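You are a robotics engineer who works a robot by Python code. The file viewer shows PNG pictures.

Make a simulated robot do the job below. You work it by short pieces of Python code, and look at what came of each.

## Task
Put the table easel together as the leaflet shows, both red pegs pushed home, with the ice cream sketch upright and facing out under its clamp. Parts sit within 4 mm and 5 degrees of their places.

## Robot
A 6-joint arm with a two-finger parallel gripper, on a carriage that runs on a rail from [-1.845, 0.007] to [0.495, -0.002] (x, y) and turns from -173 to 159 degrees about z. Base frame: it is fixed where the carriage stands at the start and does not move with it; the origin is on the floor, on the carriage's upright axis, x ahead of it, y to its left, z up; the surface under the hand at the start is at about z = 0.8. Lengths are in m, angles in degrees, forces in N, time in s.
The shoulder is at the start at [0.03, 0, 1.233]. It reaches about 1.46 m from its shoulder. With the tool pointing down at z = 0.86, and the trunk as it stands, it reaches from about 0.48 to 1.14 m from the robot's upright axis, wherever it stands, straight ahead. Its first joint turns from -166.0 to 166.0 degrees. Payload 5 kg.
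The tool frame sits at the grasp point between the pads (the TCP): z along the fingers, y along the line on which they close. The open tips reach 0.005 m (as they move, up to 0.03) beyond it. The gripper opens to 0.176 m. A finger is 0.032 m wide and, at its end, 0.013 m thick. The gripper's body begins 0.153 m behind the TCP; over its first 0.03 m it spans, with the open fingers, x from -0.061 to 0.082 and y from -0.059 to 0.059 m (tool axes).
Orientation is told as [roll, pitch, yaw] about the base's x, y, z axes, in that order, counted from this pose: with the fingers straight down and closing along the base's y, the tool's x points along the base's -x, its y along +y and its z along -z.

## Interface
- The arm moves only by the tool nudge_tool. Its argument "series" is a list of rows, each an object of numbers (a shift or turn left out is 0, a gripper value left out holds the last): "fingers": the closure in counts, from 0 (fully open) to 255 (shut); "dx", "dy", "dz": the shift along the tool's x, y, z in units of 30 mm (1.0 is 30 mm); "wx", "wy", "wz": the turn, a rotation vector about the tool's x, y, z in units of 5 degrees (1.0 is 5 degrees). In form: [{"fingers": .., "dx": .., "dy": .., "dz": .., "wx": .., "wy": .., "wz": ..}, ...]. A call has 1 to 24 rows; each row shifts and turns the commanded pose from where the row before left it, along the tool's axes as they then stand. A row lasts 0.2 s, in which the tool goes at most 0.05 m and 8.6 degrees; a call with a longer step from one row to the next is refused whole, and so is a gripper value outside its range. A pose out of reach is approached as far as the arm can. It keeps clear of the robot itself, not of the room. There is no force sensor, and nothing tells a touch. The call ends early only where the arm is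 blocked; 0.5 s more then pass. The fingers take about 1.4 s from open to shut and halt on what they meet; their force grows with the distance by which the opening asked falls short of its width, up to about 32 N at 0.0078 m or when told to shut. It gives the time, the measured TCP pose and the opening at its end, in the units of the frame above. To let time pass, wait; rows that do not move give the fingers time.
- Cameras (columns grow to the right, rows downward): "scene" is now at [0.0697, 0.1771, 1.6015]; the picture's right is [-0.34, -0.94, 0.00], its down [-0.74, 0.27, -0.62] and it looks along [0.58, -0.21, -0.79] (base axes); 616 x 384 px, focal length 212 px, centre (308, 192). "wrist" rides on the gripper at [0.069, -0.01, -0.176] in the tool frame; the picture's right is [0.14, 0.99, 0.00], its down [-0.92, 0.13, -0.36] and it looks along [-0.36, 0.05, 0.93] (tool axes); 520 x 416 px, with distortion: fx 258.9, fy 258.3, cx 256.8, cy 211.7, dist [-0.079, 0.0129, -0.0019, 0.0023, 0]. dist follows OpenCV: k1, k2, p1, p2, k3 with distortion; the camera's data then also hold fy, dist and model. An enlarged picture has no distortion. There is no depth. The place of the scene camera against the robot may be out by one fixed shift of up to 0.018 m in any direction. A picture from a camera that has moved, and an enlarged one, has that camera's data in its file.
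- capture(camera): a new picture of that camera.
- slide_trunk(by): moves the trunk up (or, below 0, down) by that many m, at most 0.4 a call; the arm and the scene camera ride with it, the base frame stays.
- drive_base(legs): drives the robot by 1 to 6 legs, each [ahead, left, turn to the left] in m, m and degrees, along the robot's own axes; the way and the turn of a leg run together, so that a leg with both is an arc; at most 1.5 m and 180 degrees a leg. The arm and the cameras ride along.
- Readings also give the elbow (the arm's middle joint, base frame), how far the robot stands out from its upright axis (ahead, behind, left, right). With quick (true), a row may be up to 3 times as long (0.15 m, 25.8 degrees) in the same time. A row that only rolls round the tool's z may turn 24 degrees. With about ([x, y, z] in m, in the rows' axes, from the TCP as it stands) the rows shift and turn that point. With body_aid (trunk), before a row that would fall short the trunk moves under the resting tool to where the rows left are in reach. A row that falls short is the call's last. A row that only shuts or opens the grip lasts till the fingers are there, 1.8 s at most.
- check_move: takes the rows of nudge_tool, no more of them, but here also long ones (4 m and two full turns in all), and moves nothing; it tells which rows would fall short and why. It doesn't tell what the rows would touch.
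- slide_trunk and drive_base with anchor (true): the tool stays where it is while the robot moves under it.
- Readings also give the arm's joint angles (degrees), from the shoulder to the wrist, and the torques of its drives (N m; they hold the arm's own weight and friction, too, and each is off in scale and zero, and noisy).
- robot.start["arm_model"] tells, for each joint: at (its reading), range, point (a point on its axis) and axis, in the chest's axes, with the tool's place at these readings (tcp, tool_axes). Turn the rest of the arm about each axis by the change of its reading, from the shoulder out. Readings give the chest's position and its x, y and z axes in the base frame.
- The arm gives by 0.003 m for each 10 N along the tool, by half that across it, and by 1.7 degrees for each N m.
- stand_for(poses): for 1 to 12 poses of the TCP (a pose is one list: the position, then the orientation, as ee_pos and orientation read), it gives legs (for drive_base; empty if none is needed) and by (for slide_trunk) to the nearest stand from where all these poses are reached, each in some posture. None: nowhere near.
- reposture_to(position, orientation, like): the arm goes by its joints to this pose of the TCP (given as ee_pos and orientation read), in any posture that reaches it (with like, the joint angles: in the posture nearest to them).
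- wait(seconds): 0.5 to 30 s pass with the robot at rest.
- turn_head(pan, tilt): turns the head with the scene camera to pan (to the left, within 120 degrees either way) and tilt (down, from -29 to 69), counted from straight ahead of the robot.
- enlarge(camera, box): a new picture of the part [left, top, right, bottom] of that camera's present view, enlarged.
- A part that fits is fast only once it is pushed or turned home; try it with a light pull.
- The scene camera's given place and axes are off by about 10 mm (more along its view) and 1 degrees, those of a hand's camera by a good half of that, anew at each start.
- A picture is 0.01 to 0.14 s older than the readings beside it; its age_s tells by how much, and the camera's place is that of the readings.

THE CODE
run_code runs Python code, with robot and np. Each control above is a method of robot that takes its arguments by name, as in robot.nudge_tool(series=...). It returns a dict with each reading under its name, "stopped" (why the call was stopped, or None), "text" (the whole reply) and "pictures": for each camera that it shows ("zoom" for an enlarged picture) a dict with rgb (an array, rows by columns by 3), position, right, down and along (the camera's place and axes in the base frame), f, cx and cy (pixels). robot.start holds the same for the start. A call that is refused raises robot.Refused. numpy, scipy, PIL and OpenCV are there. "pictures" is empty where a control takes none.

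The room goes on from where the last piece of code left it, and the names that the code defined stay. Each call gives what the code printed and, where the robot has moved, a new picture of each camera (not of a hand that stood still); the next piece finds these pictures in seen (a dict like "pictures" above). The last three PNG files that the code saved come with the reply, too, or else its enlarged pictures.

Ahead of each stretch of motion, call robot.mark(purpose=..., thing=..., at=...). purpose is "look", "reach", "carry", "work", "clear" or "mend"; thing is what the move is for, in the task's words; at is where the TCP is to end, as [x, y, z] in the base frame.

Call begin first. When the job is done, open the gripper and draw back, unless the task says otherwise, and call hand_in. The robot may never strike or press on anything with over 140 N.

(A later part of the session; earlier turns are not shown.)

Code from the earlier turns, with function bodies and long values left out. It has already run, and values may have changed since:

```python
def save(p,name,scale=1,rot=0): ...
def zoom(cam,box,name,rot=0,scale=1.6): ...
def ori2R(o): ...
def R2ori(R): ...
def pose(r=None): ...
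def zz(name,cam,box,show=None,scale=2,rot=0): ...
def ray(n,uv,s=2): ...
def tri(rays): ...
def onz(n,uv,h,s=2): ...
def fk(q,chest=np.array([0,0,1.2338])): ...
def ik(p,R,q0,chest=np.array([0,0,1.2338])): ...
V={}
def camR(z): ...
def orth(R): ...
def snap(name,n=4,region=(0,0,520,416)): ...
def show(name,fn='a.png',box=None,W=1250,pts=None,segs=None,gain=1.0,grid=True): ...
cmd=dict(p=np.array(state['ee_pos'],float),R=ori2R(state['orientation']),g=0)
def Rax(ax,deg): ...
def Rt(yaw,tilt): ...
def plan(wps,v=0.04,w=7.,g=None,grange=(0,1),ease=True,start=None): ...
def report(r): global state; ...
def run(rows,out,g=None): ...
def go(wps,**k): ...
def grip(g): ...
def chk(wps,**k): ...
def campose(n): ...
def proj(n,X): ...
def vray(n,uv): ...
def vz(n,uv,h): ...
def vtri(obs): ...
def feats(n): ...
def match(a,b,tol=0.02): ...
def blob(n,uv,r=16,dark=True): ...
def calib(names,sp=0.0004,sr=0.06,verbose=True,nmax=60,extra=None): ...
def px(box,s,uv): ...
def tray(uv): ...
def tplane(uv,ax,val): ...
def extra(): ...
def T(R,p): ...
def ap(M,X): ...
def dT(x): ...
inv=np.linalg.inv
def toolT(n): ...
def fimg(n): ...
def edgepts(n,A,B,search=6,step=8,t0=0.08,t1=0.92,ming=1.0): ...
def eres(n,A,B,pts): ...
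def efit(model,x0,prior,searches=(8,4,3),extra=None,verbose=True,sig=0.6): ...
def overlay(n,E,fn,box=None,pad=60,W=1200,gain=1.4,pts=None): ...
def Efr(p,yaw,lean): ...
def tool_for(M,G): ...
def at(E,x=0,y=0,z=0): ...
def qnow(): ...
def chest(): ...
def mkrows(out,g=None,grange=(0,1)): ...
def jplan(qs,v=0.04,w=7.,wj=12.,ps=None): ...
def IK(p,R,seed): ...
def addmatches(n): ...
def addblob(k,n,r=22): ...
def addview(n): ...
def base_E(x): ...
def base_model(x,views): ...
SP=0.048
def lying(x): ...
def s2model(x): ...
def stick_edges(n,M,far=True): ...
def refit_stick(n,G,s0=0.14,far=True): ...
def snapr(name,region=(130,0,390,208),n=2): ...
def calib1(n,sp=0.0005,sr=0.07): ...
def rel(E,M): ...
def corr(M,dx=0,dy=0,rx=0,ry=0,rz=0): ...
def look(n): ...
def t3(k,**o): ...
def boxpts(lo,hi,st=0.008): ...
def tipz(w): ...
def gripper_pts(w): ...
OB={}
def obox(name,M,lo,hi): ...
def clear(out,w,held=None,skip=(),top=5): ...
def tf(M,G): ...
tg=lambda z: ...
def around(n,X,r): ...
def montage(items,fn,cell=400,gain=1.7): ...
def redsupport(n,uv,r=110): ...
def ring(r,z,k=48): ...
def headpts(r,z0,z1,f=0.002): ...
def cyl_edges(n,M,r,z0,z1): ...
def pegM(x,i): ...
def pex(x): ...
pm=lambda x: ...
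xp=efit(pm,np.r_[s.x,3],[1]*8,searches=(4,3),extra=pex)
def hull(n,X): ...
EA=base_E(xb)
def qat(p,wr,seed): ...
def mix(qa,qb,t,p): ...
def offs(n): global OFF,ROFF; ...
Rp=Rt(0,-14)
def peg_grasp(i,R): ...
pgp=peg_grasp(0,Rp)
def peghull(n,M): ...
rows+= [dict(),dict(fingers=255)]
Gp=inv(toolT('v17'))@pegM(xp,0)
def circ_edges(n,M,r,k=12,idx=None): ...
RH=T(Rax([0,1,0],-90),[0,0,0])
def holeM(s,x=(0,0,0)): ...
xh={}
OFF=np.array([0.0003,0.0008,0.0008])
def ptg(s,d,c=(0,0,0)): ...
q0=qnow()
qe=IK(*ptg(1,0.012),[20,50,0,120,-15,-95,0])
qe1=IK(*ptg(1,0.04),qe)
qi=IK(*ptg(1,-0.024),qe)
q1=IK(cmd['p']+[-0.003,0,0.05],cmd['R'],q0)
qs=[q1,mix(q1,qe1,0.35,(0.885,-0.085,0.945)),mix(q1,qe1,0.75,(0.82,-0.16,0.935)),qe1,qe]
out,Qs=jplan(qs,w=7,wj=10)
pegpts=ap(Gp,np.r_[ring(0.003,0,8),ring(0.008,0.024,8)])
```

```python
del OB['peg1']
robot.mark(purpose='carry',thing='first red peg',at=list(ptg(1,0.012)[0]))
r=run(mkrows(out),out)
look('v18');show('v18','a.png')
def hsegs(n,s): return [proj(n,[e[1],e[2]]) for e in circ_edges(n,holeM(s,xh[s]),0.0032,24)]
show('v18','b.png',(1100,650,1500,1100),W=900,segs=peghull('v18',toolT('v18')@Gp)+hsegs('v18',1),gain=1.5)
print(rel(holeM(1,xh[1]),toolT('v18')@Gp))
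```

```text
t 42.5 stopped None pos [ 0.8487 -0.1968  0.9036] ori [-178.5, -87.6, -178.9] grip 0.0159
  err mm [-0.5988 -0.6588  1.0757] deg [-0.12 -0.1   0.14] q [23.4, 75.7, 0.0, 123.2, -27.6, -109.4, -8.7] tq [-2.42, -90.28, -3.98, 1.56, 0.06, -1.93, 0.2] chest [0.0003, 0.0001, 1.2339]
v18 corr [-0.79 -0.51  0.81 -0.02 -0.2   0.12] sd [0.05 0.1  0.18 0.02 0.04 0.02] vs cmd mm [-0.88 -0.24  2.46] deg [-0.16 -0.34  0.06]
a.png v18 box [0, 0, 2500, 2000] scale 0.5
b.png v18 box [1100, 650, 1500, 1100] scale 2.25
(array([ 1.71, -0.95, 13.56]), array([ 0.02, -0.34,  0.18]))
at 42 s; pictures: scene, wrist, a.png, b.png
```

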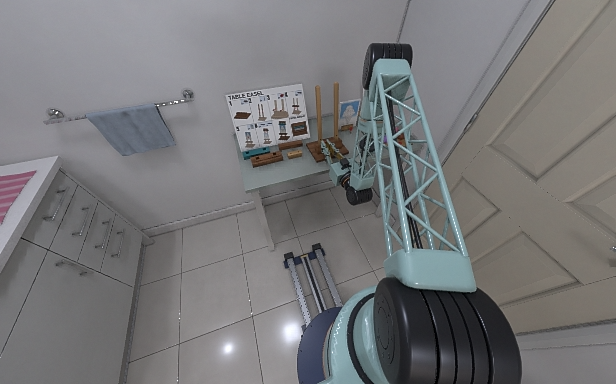

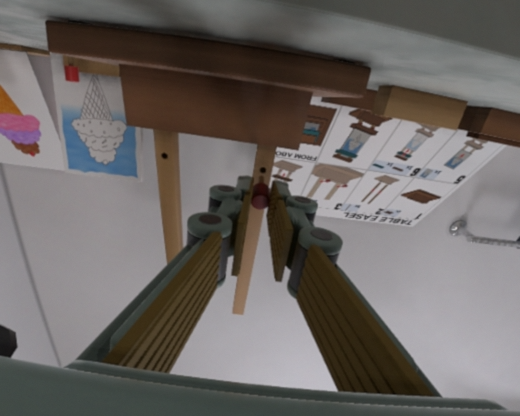

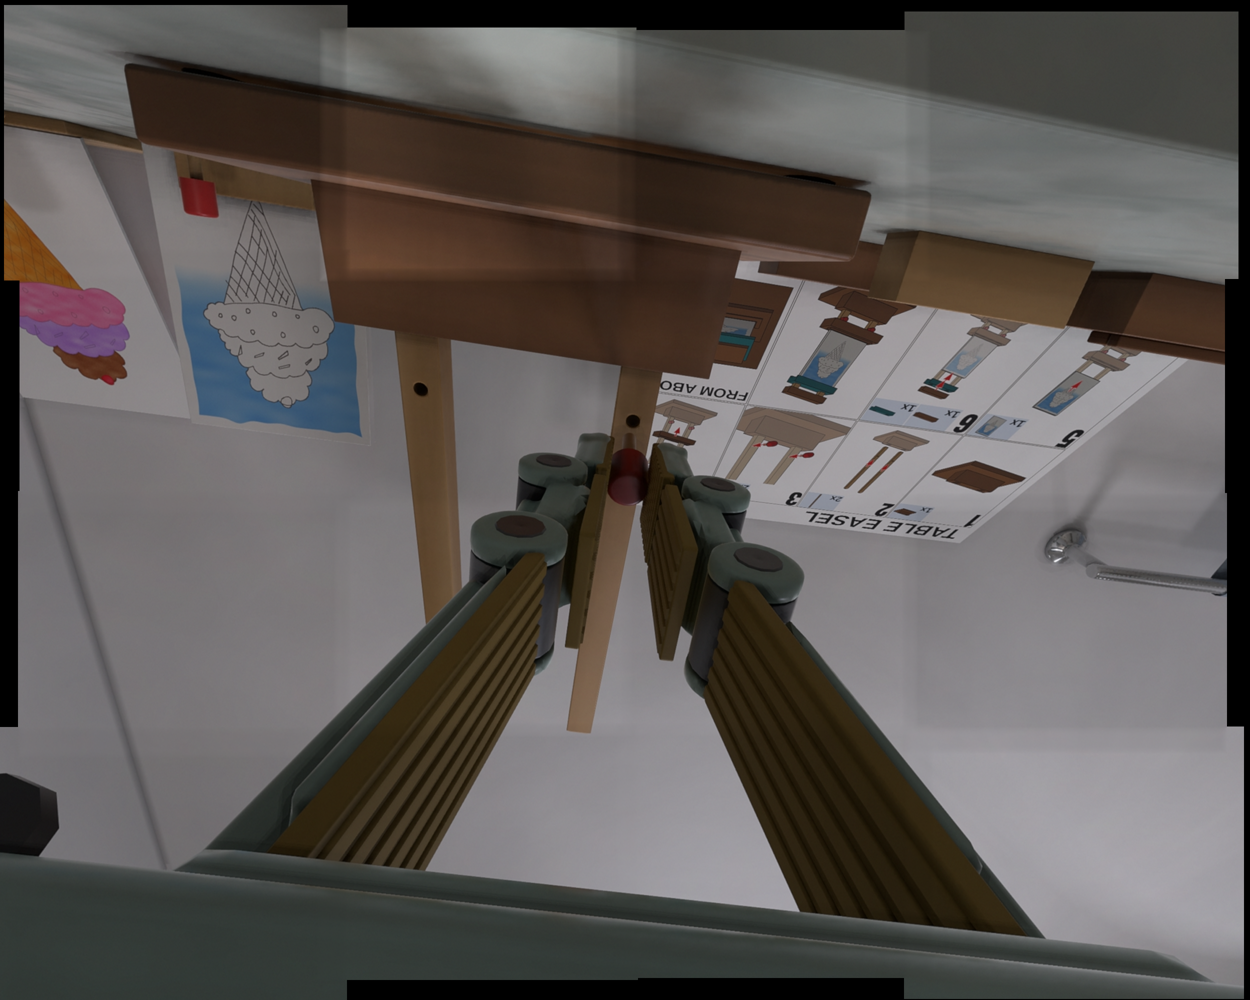

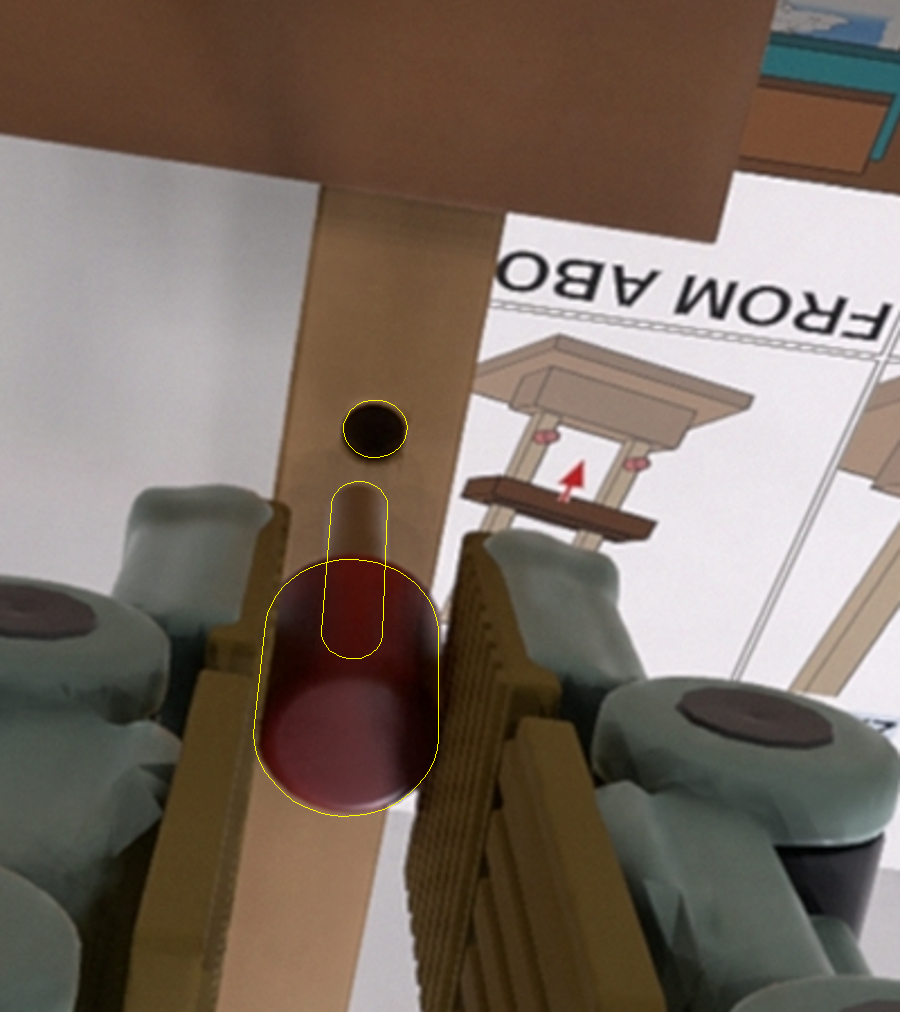

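```python
def pegrel(n,s,G,idx=None):
    x=efit(lambda x:circ_edges(n,holeM(s,x),0.0032,idx=idx),xh[s][:3],[0.02,1,1],searches=(5,3),verbose=False)
    print('hole shift',(x-xh[s][:3]).round(2));Hm=holeM(s,x);print('peg rel hole',rel(Hm,toolT(n)@G));return Hm
def pmove(n,Hm,G,d,dx=0,dy=0):
    "commanded pose that puts the pin tip d in front of the hole, from the pose seen in view n"
    want=Hm@T(np.eye(3),[dx,dy,d])@inv(G);cur=toolT(n)
    return CM[n][0]+want[:3,3]-cur[:3,3],want[:3,:3]@cur[:3,:3].T@CM[n][1]
CM={'v18':(cmd['p'].copy(),cmd['R'].copy())}
def look(n,**k):
    snap(n,**k);addview(n);addmatches(n);calib1(n);CM[n]=(cmd['p'].copy(),cmd['R'].copy())
Hm=pegrel('v18',1,Gp)
robot.mark(purpose='work',thing='first red peg into its hole',at=list(ptg(1,-0.023)[0]))
r=go([pmove('v18',Hm,Gp,0.0025)],v=0.006)
look('v19')
Hm=pegrel('v19',1,Gp,idx=[3,4,5,6,7,8])
show('v19','b.png',(1170,780,1370,1040),W=800,segs=peghull('v19',toolT('v19')@Gp)+hsegs('v19',1),gain=2)
show('v19','a.png',(1170,780,1370,1040),W=800,gain=2.3)
```

```text
hole shift [-0.   -0.15  0.51]
peg rel hole (array([ 1.2 , -0.8 , 13.56]), array([ 0.02, -0.34,  0.18]))
t 43.5 stopped None pos [ 0.8589 -0.1957  0.8996] ori [177.6, -88.0, -174.9] grip 0.0159
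  err mm [-0.9779 -0.8441  0.168 ] deg [-0.14 -0.03  0.3 ] q [22.9, 75.7, 0.0, 122.1, -26.9, -108.0, -7.9] tq [-2.63, -89.68, -2.86, 1.24, 0.14, -1.82, 0.09] chest [0.0003, 0.0001, 1.2338]
v19 corr [-0.06  0.31 -0.11 -0.03  0.01  0.08] sd [0.05 0.09 0.17 0.02 0.04 0.02] vs cmd mm [-0.84 -0.12  0.88] deg [-0.18 -0.04  0.16]
hole shift [-0.   -0.05  0.1 ]
peg rel hole (array([-1.43,  0.13,  2.11]), array([0.1 , 0.31, 0.03]))
b.png v19 box [1170, 780, 1370, 1040] scale 4.0
a.png v19 box [1170, 780, 1370, 1040] scale 4.0
at 43 s; pictures: scene, wrist, b.png, a.png
```

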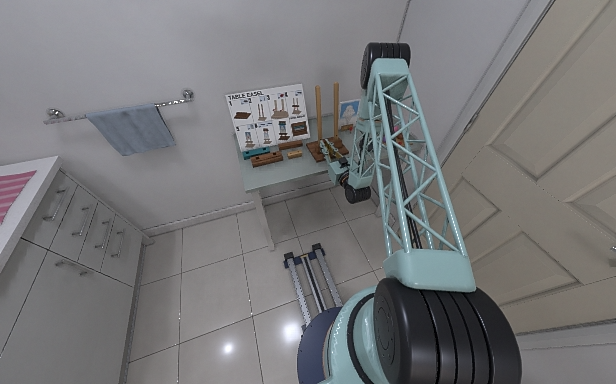

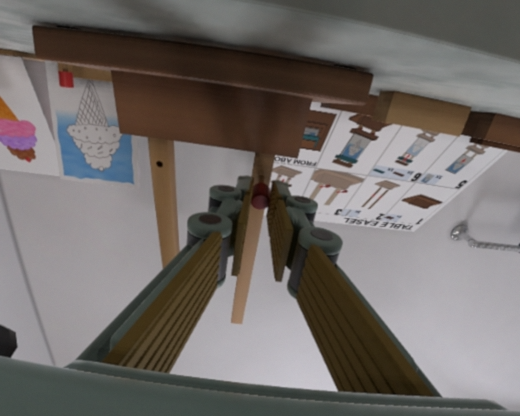

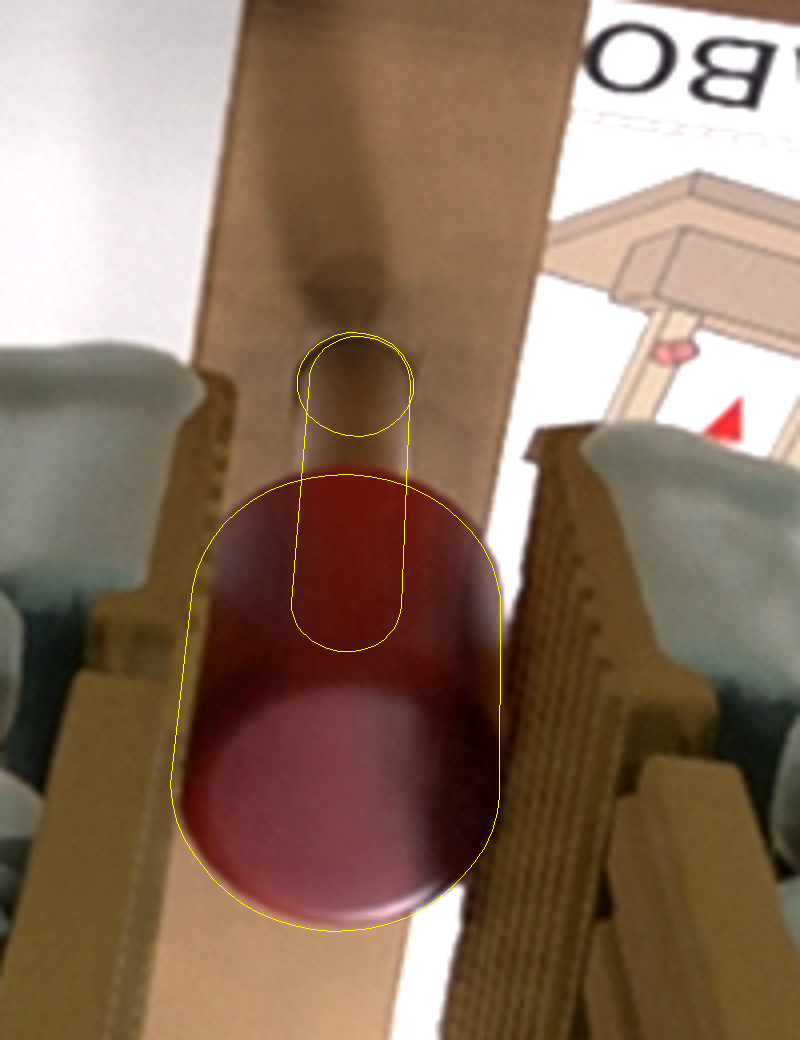

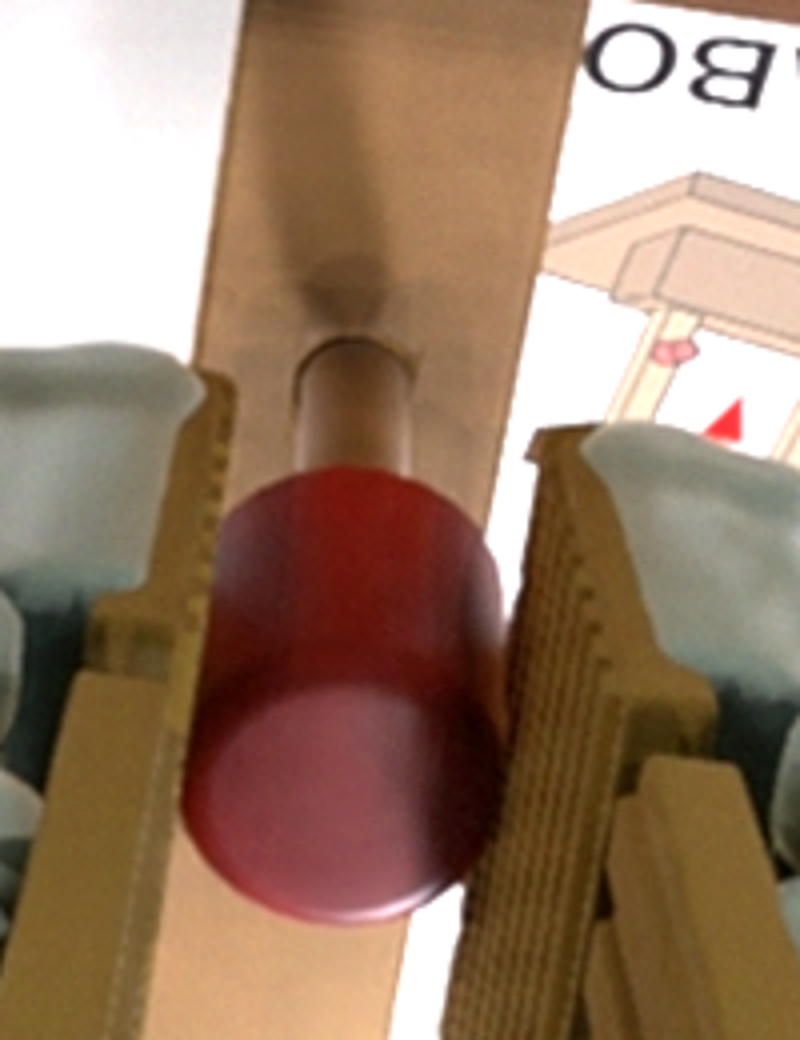

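```python
r=go([pmove('v19',Hm,Gp,0.0008)],v=0.006)
look('v20')
Hm=pegrel('v20',1,Gp,idx=[3,4,5,6,7,8])
show('v20','b.png',(1170,780,1370,1040),W=800,segs=peghull('v20',toolT('v20')@Gp)+hsegs('v20',1),gain=2)
show('v20','a.png',(1170,780,1370,1040),W=800,gain=2.3)
```

```text
t 44.3 stopped None pos [ 0.8608 -0.196   0.9003] ori [177.6, -88.1, -175.4] grip 0.0159
  err mm [-0.6171 -1.1798  0.0414] deg [-0.18  0.37 -0.1 ] q [22.7, 75.6, 0.0, 122.1, -26.3, -107.9, -7.7] tq [-2.57, -90.39, -2.48, 0.82, 0.11, -1.9, 0.09] chest [0.0003, 0.0001, 1.2338]
v20 corr [-0.04  0.6   0.39 -0.08  0.01  0.28] sd [0.05 0.09 0.17 0.02 0.04 0.02] vs cmd mm [-0.48  0.43  0.8 ] deg [-0.21  0.31  0.12]
hole shift [-0.    0.05  0.06]
peg rel hole (array([-0.31,  0.39,  0.38]), array([-0.04,  0.35,  0.01]))
b.png v20 box [1170, 780, 1370, 1040] scale 4.0
a.png v20 box [1170, 780, 1370, 1040] scale 4.0
at 44 s; pictures: scene, wrist, b.png, a.png
```

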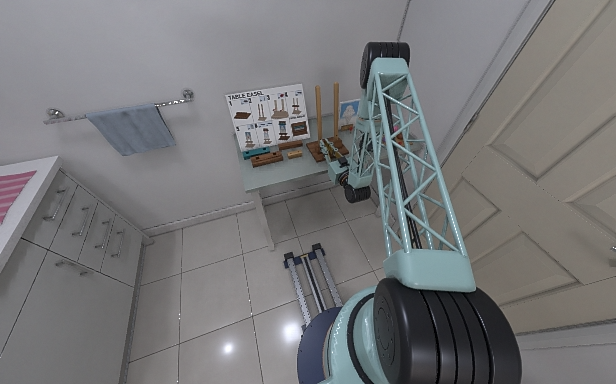

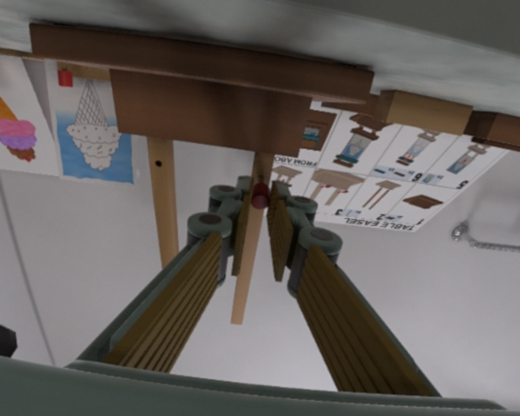

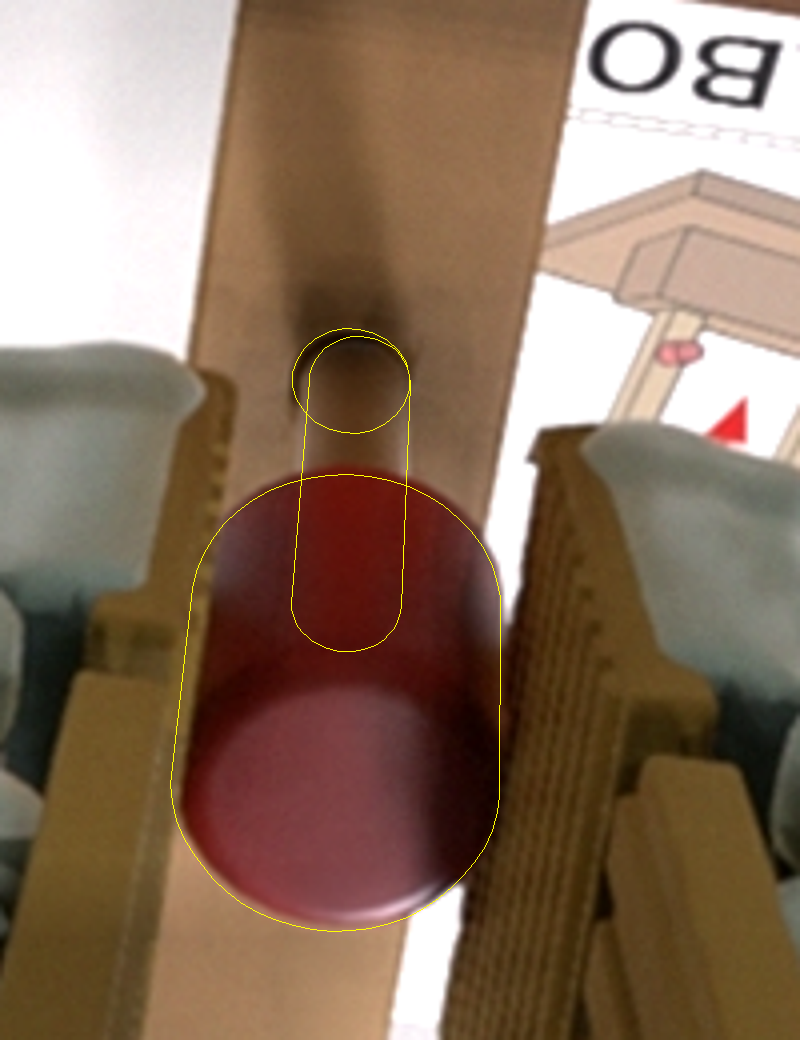

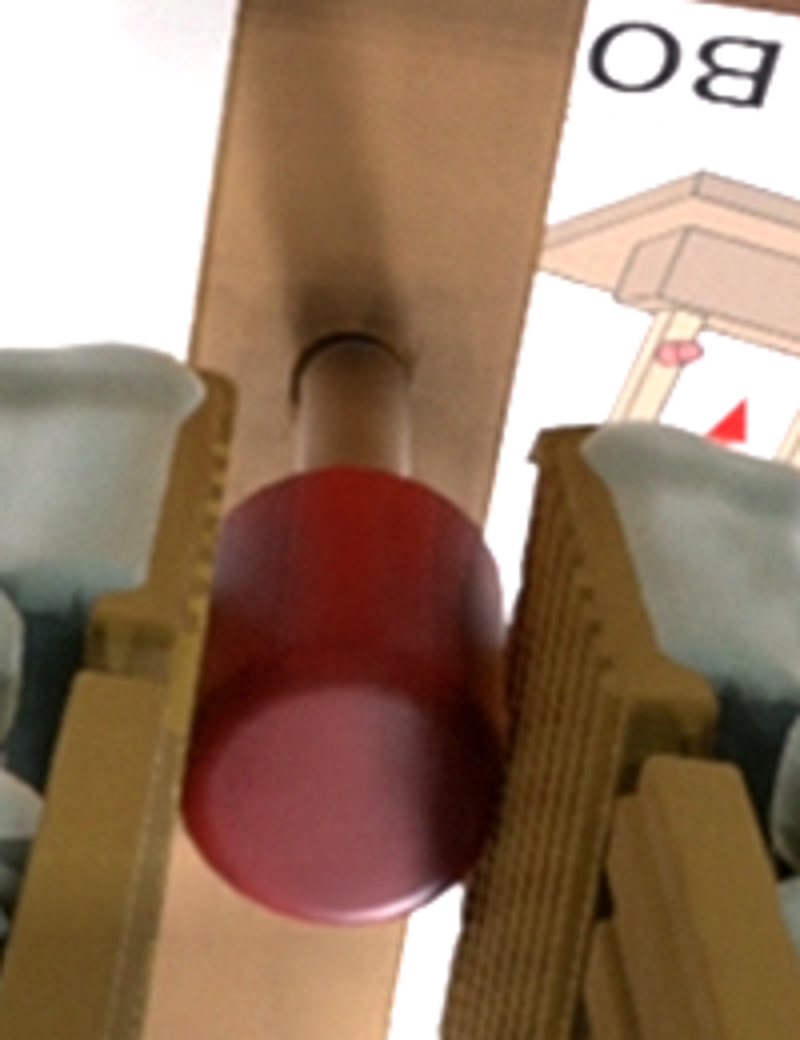

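```python
Hm1=Hm.copy()
ptp=lambda d:pmove('v20',Hm1,Gp,d,0.0001,0.0001)
r=go([ptp(-0.004)],v=0.003)
look('v21')
print(rel(Hm1,toolT('v21')@Gp))
show('v21','a.png',(1170,780,1370,1040),W=800,segs=peghull('v21',toolT('v21')@Gp)+hsegs('v21',1),gain=2)
```

```text
t 45.0 stopped None pos [ 0.8649 -0.1958  0.9012] ori [171.8, -87.3, -169.6] grip 0.0159
  err mm [-0.857  -0.8279  1.7824] deg [ 0.13 -0.04 -0.13] q [22.4, 75.9, 0.0, 121.4, -25.9, -108.4, -7.1] tq [-2.3, -90.82, -3.59, 0.02, 0.16, -2.01, 0.07] chest [0.0002, 0.0001, 1.2338]
v21 corr [-0.45  0.33  0.27 -0.06 -0.04  0.02] sd [0.05 0.09 0.17 0.02 0.04 0.02] vs cmd mm [-1.01  0.05  1.35] deg [ 0.1  -0.04 -0.25]
(array([ 0.89, -0.6 , -3.33]), array([-0.3 , -0.36, -0.37]))
a.png v21 box [1170, 780, 1370, 1040] scale 4.0
at 45 s; pictures: scene, wrist, a.png
```

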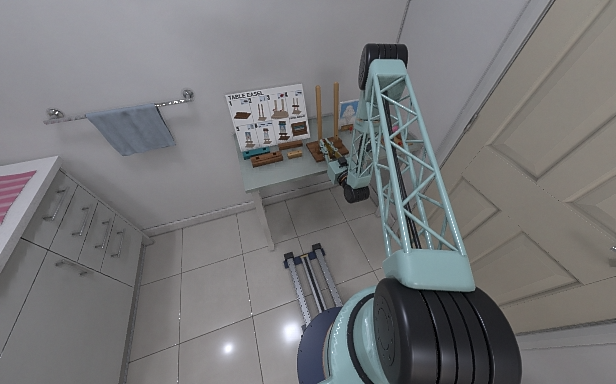

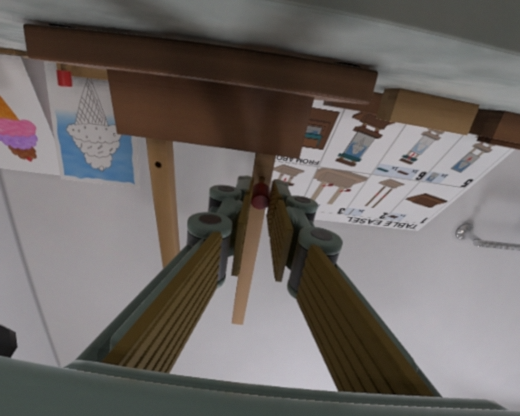

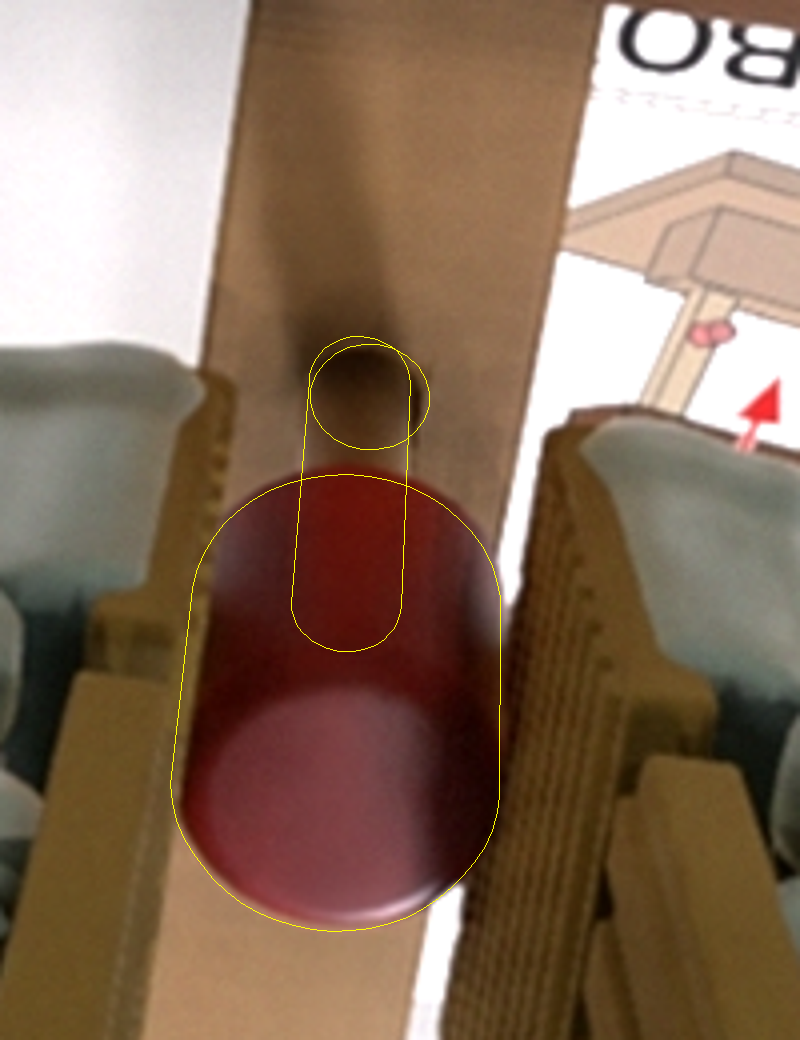

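```python
ptp=lambda d:pmove('v20',Hm1,Gp,d,-0.0003,0.0005)
def basecheck(n,spec='f'):
    # base motion (along its x, y, yaw) seen from the block's front edges
    def Ex(x): return T(Rax([0,0,1],x[2]),EA[:3,3]+[x[0]*1e-3,x[1]*1e-3,0])@T(EA[:3,:3],[0,0,0])
    def md(x):
        E=Ex(x);hl=0.0749;hf=0.0219
        return [(n,*ap(E,[(-hf,-hl,0),(-hf,hl,0)])),(n,*ap(E,[(-hf,hl,0),(-hf,hl,-0.04)])),(n,*ap(E,[(-hf,-hl,0),(-hf,-hl,-0.04)]))]
    x=efit(md,[0,0,0],[5,5,2],searches=(10,5,3),verbose=False);print('base moved',x.round(2));return Ex(x),md(x)
basecheck('v20');basecheck('v21')
r=go([ptp(-0.017)],v=0.005)
look('v22');basecheck('v22')
print(rel(Hm1,toolT('v22')@Gp))
show('v22','a.png',(1170,780,1370,1040),W=800,segs=peghull('v22',toolT('v22')@Gp)+hsegs('v22',1),gain=2)
```

```text
base moved [-0.11 -0.15  0.23]
base moved [-0.3  -0.24  0.5 ]
t 46.2 stopped None pos [ 0.8775 -0.1931  0.8969] ori [172.4, -87.3, -170.2] grip 0.0159
  err mm [-0.8747  0.9446  0.5242] deg [ 0.1  -0.05 -0.13] q [21.8, 76.0, 0.0, 120.0, -25.1, -107.3, -6.4] tq [-2.4, -90.34, -3.46, 0.83, -0.13, -1.82, 0.12] chest [0.0002, -0.0, 1.2338]
v22 corr [-0.39 -0.73  0.35  0.02  0.03  0.01] sd [0.04 0.08 0.14 0.01 0.03 0.01] vs cmd mm [-1.55  0.44  1.19] deg [ 0.06 -0.09 -0.26]
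base moved [-0.58 -0.17  0.66]
(array([  0.28,   0.2 , -15.84]), array([-0.32, -0.42, -0.32]))
a.png v22 box [1170, 780, 1370, 1040] scale 4.0
at 46 s; pictures: scene, wrist, a.png
```

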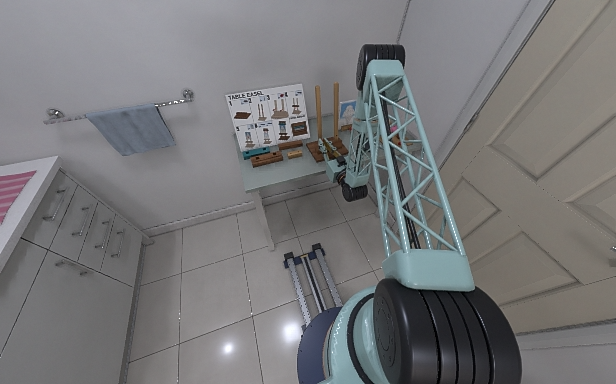

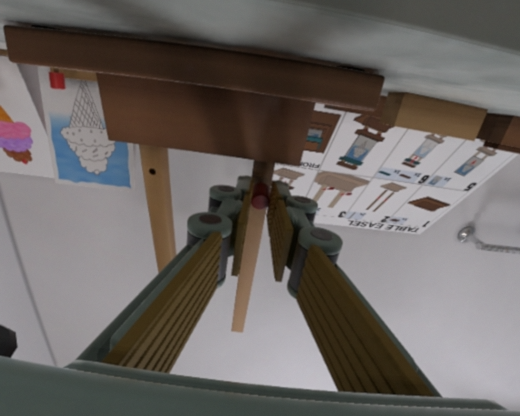

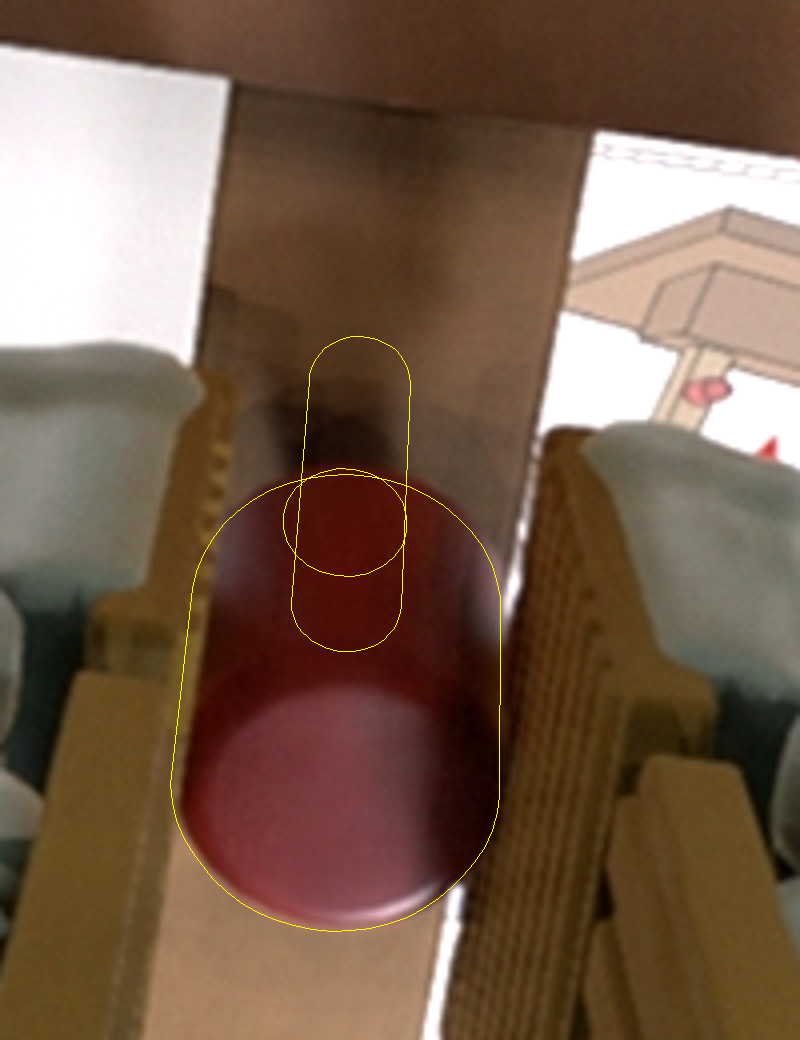

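```python
r=go([ptp(-0.026)],v=0.004)
look('v23');basecheck('v23')
print(rel(Hm1,toolT('v23')@Gp))
show('v23','a.png',(1170,780,1370,1040),W=800,segs=peghull('v23',toolT('v23')@Gp)+hsegs('v23',1),gain=2)
z=zz('s1','scene',[305,130,355,165],'b.png')
```

```text
t 47.2 stopped None pos [ 0.8854 -0.1942  0.897 ] ori [172.2, -87.3, -169.9] grip 0.0159
  err mm [-1.778  -0.5232  2.459 ] deg [ 0.11 -0.04 -0.03] q [21.5, 76.1, 0.0, 119.0, -24.8, -106.5, -5.9] tq [-3.1, -90.76, -4.17, -1.88, 0.4, -1.37, 0.2] chest [-0.0001, 0.0001, 1.2338]
v23 corr [-0.91 -0.59 -0.14 -0.01 -0.02  0.01] sd [0.04 0.07 0.07 0.01 0.02 0.01] vs cmd mm [-2.2  -0.1   2.32] deg [ 0.08 -0.16 -0.17]
base moved [-0.66 -0.22  0.91]
(array([  1.32,  -0.22, -23.94]), array([-0.23, -0.48, -0.33]))
a.png v23 box [1170, 780, 1370, 1040] scale 4.0
at 47 s; pictures: scene, wrist, a.png, b.png
```

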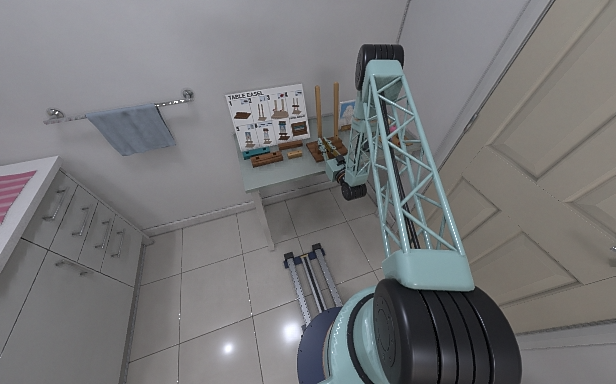

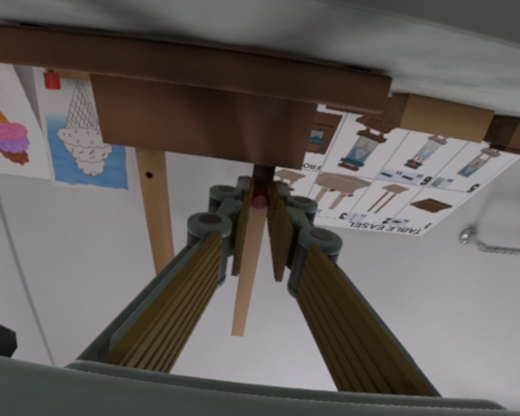

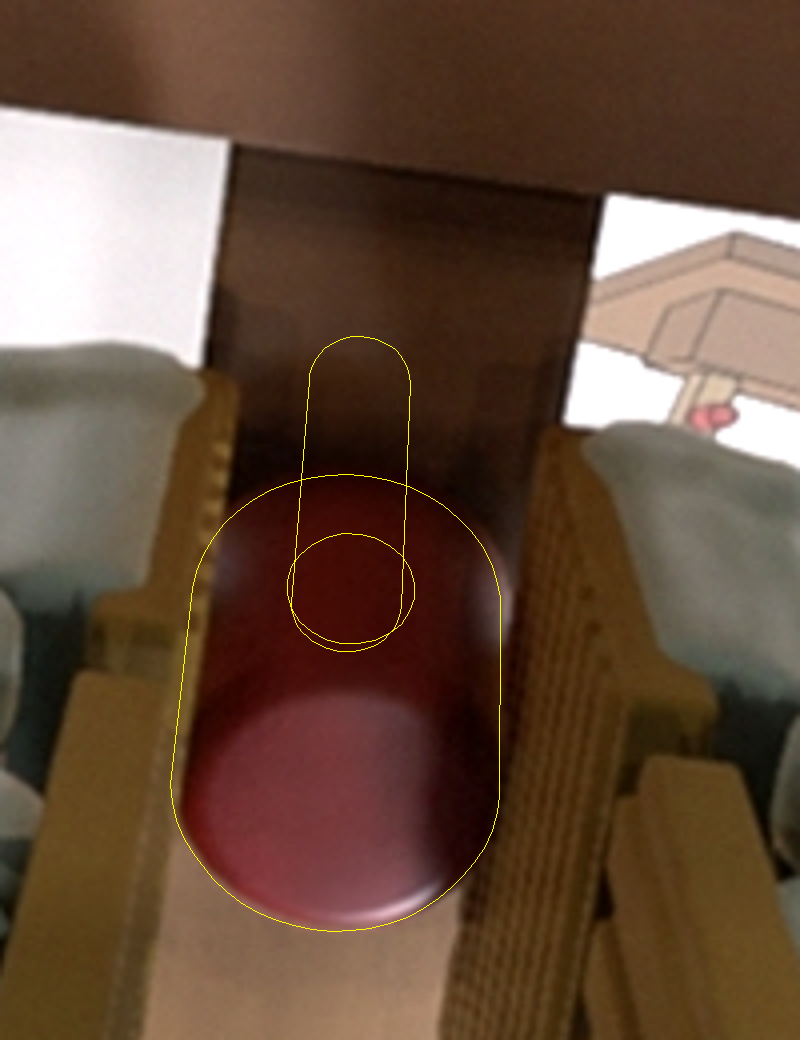

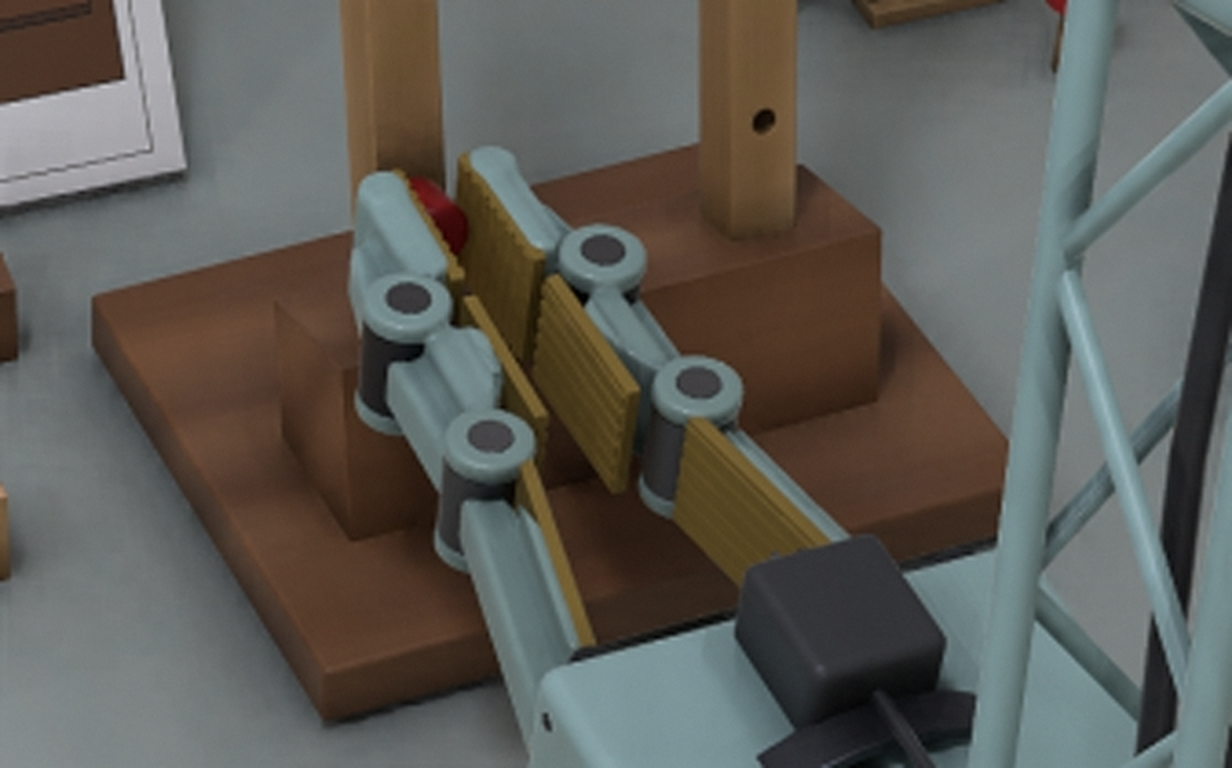

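```python
r=go([ptp(-0.029)],v=0.004)
look('v24');basecheck('v24')
print(rel(Hm1,toolT('v24')@Gp))
show('v24','a.png',(1170,780,1370,1040),W=800,segs=peghull('v24',toolT('v24')@Gp)+hsegs('v24',1),gain=2)
z=zz('s2','scene',[305,130,355,165],'b.png')
for n in['v20','v22','v23','v24']:
    u=proj(n,ap(holeM(-1,xh[-1]),(0,0,0)))[0];print(n,blob(n,u,26)-u)
```

```text
t 47.8 stopped None pos [ 0.8884 -0.194   0.8953] ori [172.8, -87.0, -170.6] grip 0.0159
  err mm [-1.7124 -0.4458  1.3706] deg [ 0.13 -0.34 -0.13] q [21.4, 76.1, 0.0, 118.6, -24.7, -106.4, -5.7] tq [-3.82, -91.77, -3.45, -2.88, 0.33, -1.09, 0.14] chest [-0.0, 0.0001, 1.2338]
v24 corr [-0.5  -0.48  0.37 -0.03 -0.01  0.11] sd [0.04 0.07 0.07 0.01 0.02 0.01] vs cmd mm [-2.28 -0.06  1.83] deg [ 0.08 -0.32 -0.13]
base moved [ 1.61  0.74 -0.54]
(array([  0.98,  -0.14, -26.95]), array([-0.19, -0.64, -0.32]))
a.png v24 box [1170, 780, 1370, 1040] scale 4.0
v20 [0.7138 2.9463]
v22 [0.4023 3.8594]
v23 [0.2941 4.1545]
v24 [7.0478 2.6256]
at 48 s; pictures: scene, wrist, a.png, b.png
```

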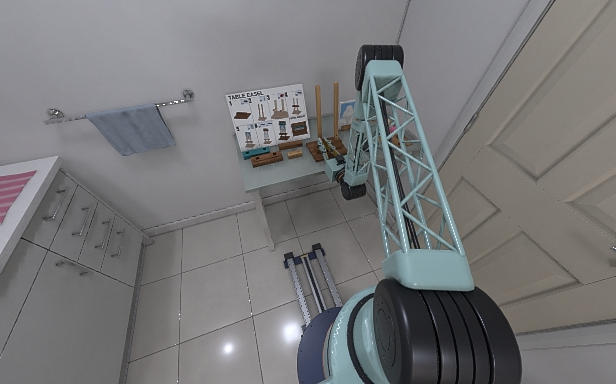

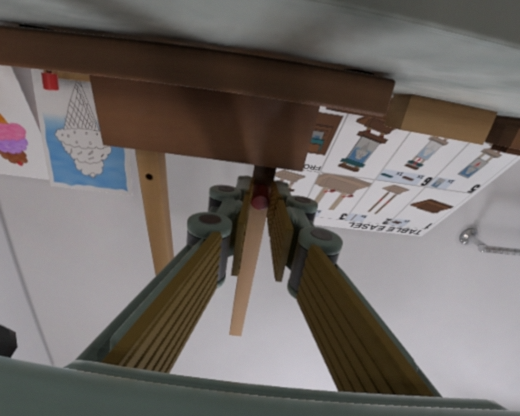

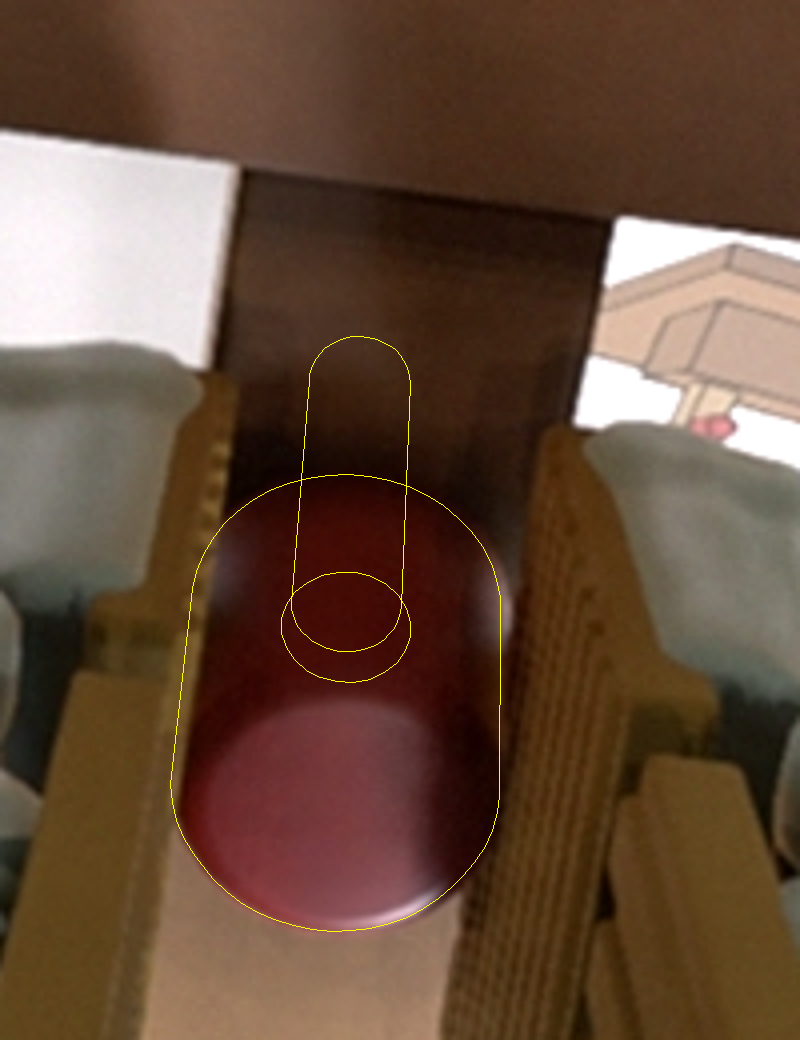

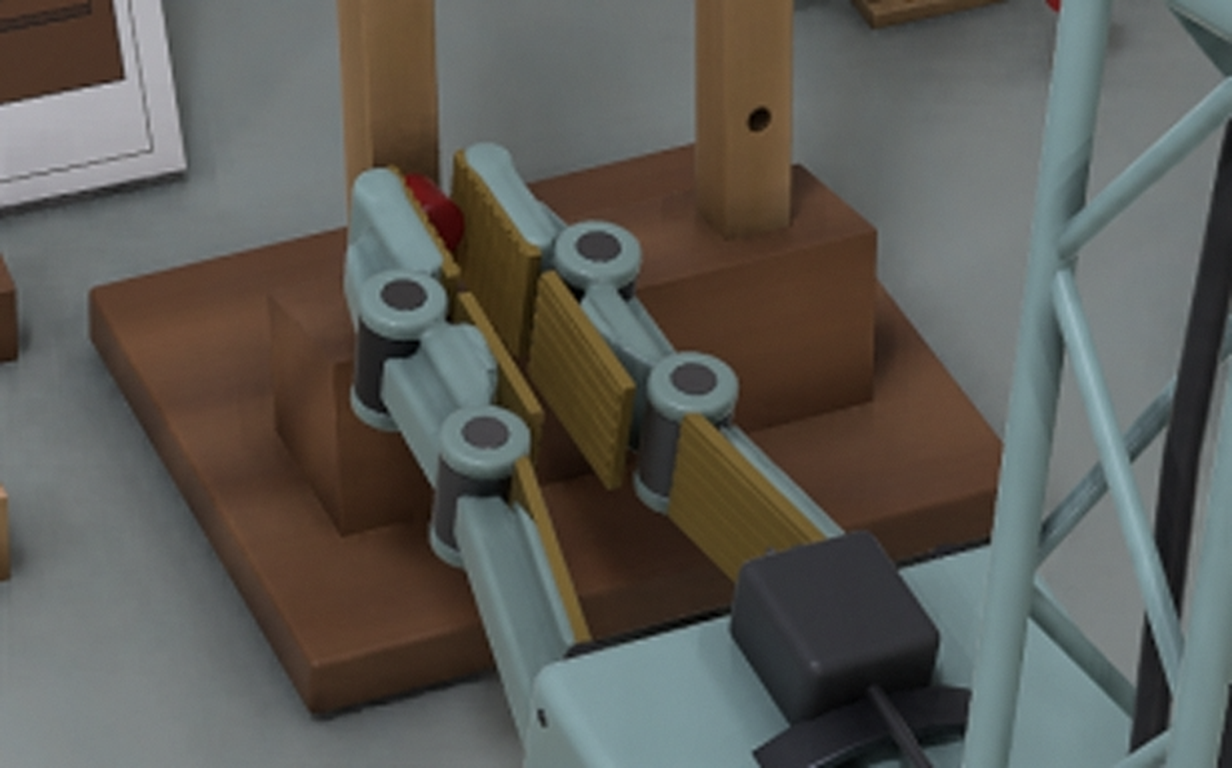

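```python
def base2(x,views):
    # whole base at (x,y,yaw) offsets; plate dims in PL
    E=T(Rax([0,0,1],x[2]),EA0[:3,3]+[x[0]*1e-3,x[1]*1e-3,0])@T(EA0[:3,:3],[0,0,0]);return E
EA0=EA.copy()
r=go([ptp(-0.0245)],v=0.003)
look('v25')
print(rel(Hm1,toolT('v25')@Gp))
for n in['v23','v24','v25']:
    u=proj(n,ap(holeM(-1,xh[-1]),(0,0,0)))[0];print(n,blob(n,u+[3,3],26)-u,blob(n,u+[3,3],26))
montage([(n,(1120,720,1440,1040),None) for n in['v23','v24','v25']],'a.png',cell=480,gain=2.5)
z=zz('s3','scene',[305,130,355,165],'b.png')
```

```text
t 48.6 stopped None pos [ 0.8872 -0.1938  0.8954] ori [172.6, -87.3, -170.4] grip 0.0159
  err mm [ 1.4892 -0.0619  0.5532] deg [ 0.09 -0.05 -0.13] q [21.5, 76.0, 0.0, 119.0, -24.6, -106.4, -5.8] tq [-1.85, -89.57, -4.16, 0.99, 0.23, -1.54, 0.22] chest [0.0004, 0.0002, 1.2338]
v25 corr [-0.87 -0.42  0.09  0.08  0.07 -0.02] sd [0.04 0.07 0.07 0.01 0.02 0.01] vs cmd mm [0.28 0.23 1.35] deg [ 0.06 -0.05 -0.25]
(array([  0.77,  -0.08, -25.09]), array([-0.31, -0.38, -0.33]))
v23 [0.2941 4.1545] [774.097  861.4809]
v24 [7.0323 2.5888] [774.5371 869.0778]
v25 [7.6011 2.738 ] [778.8053 864.6711]
0 v23 [1120, 720, 1440, 1040]
1 v24 [1120, 720, 1440, 1040]
2 v25 [1120, 720, 1440, 1040]
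at 49 s; pictures: scene, wrist, a.png, b.png
```

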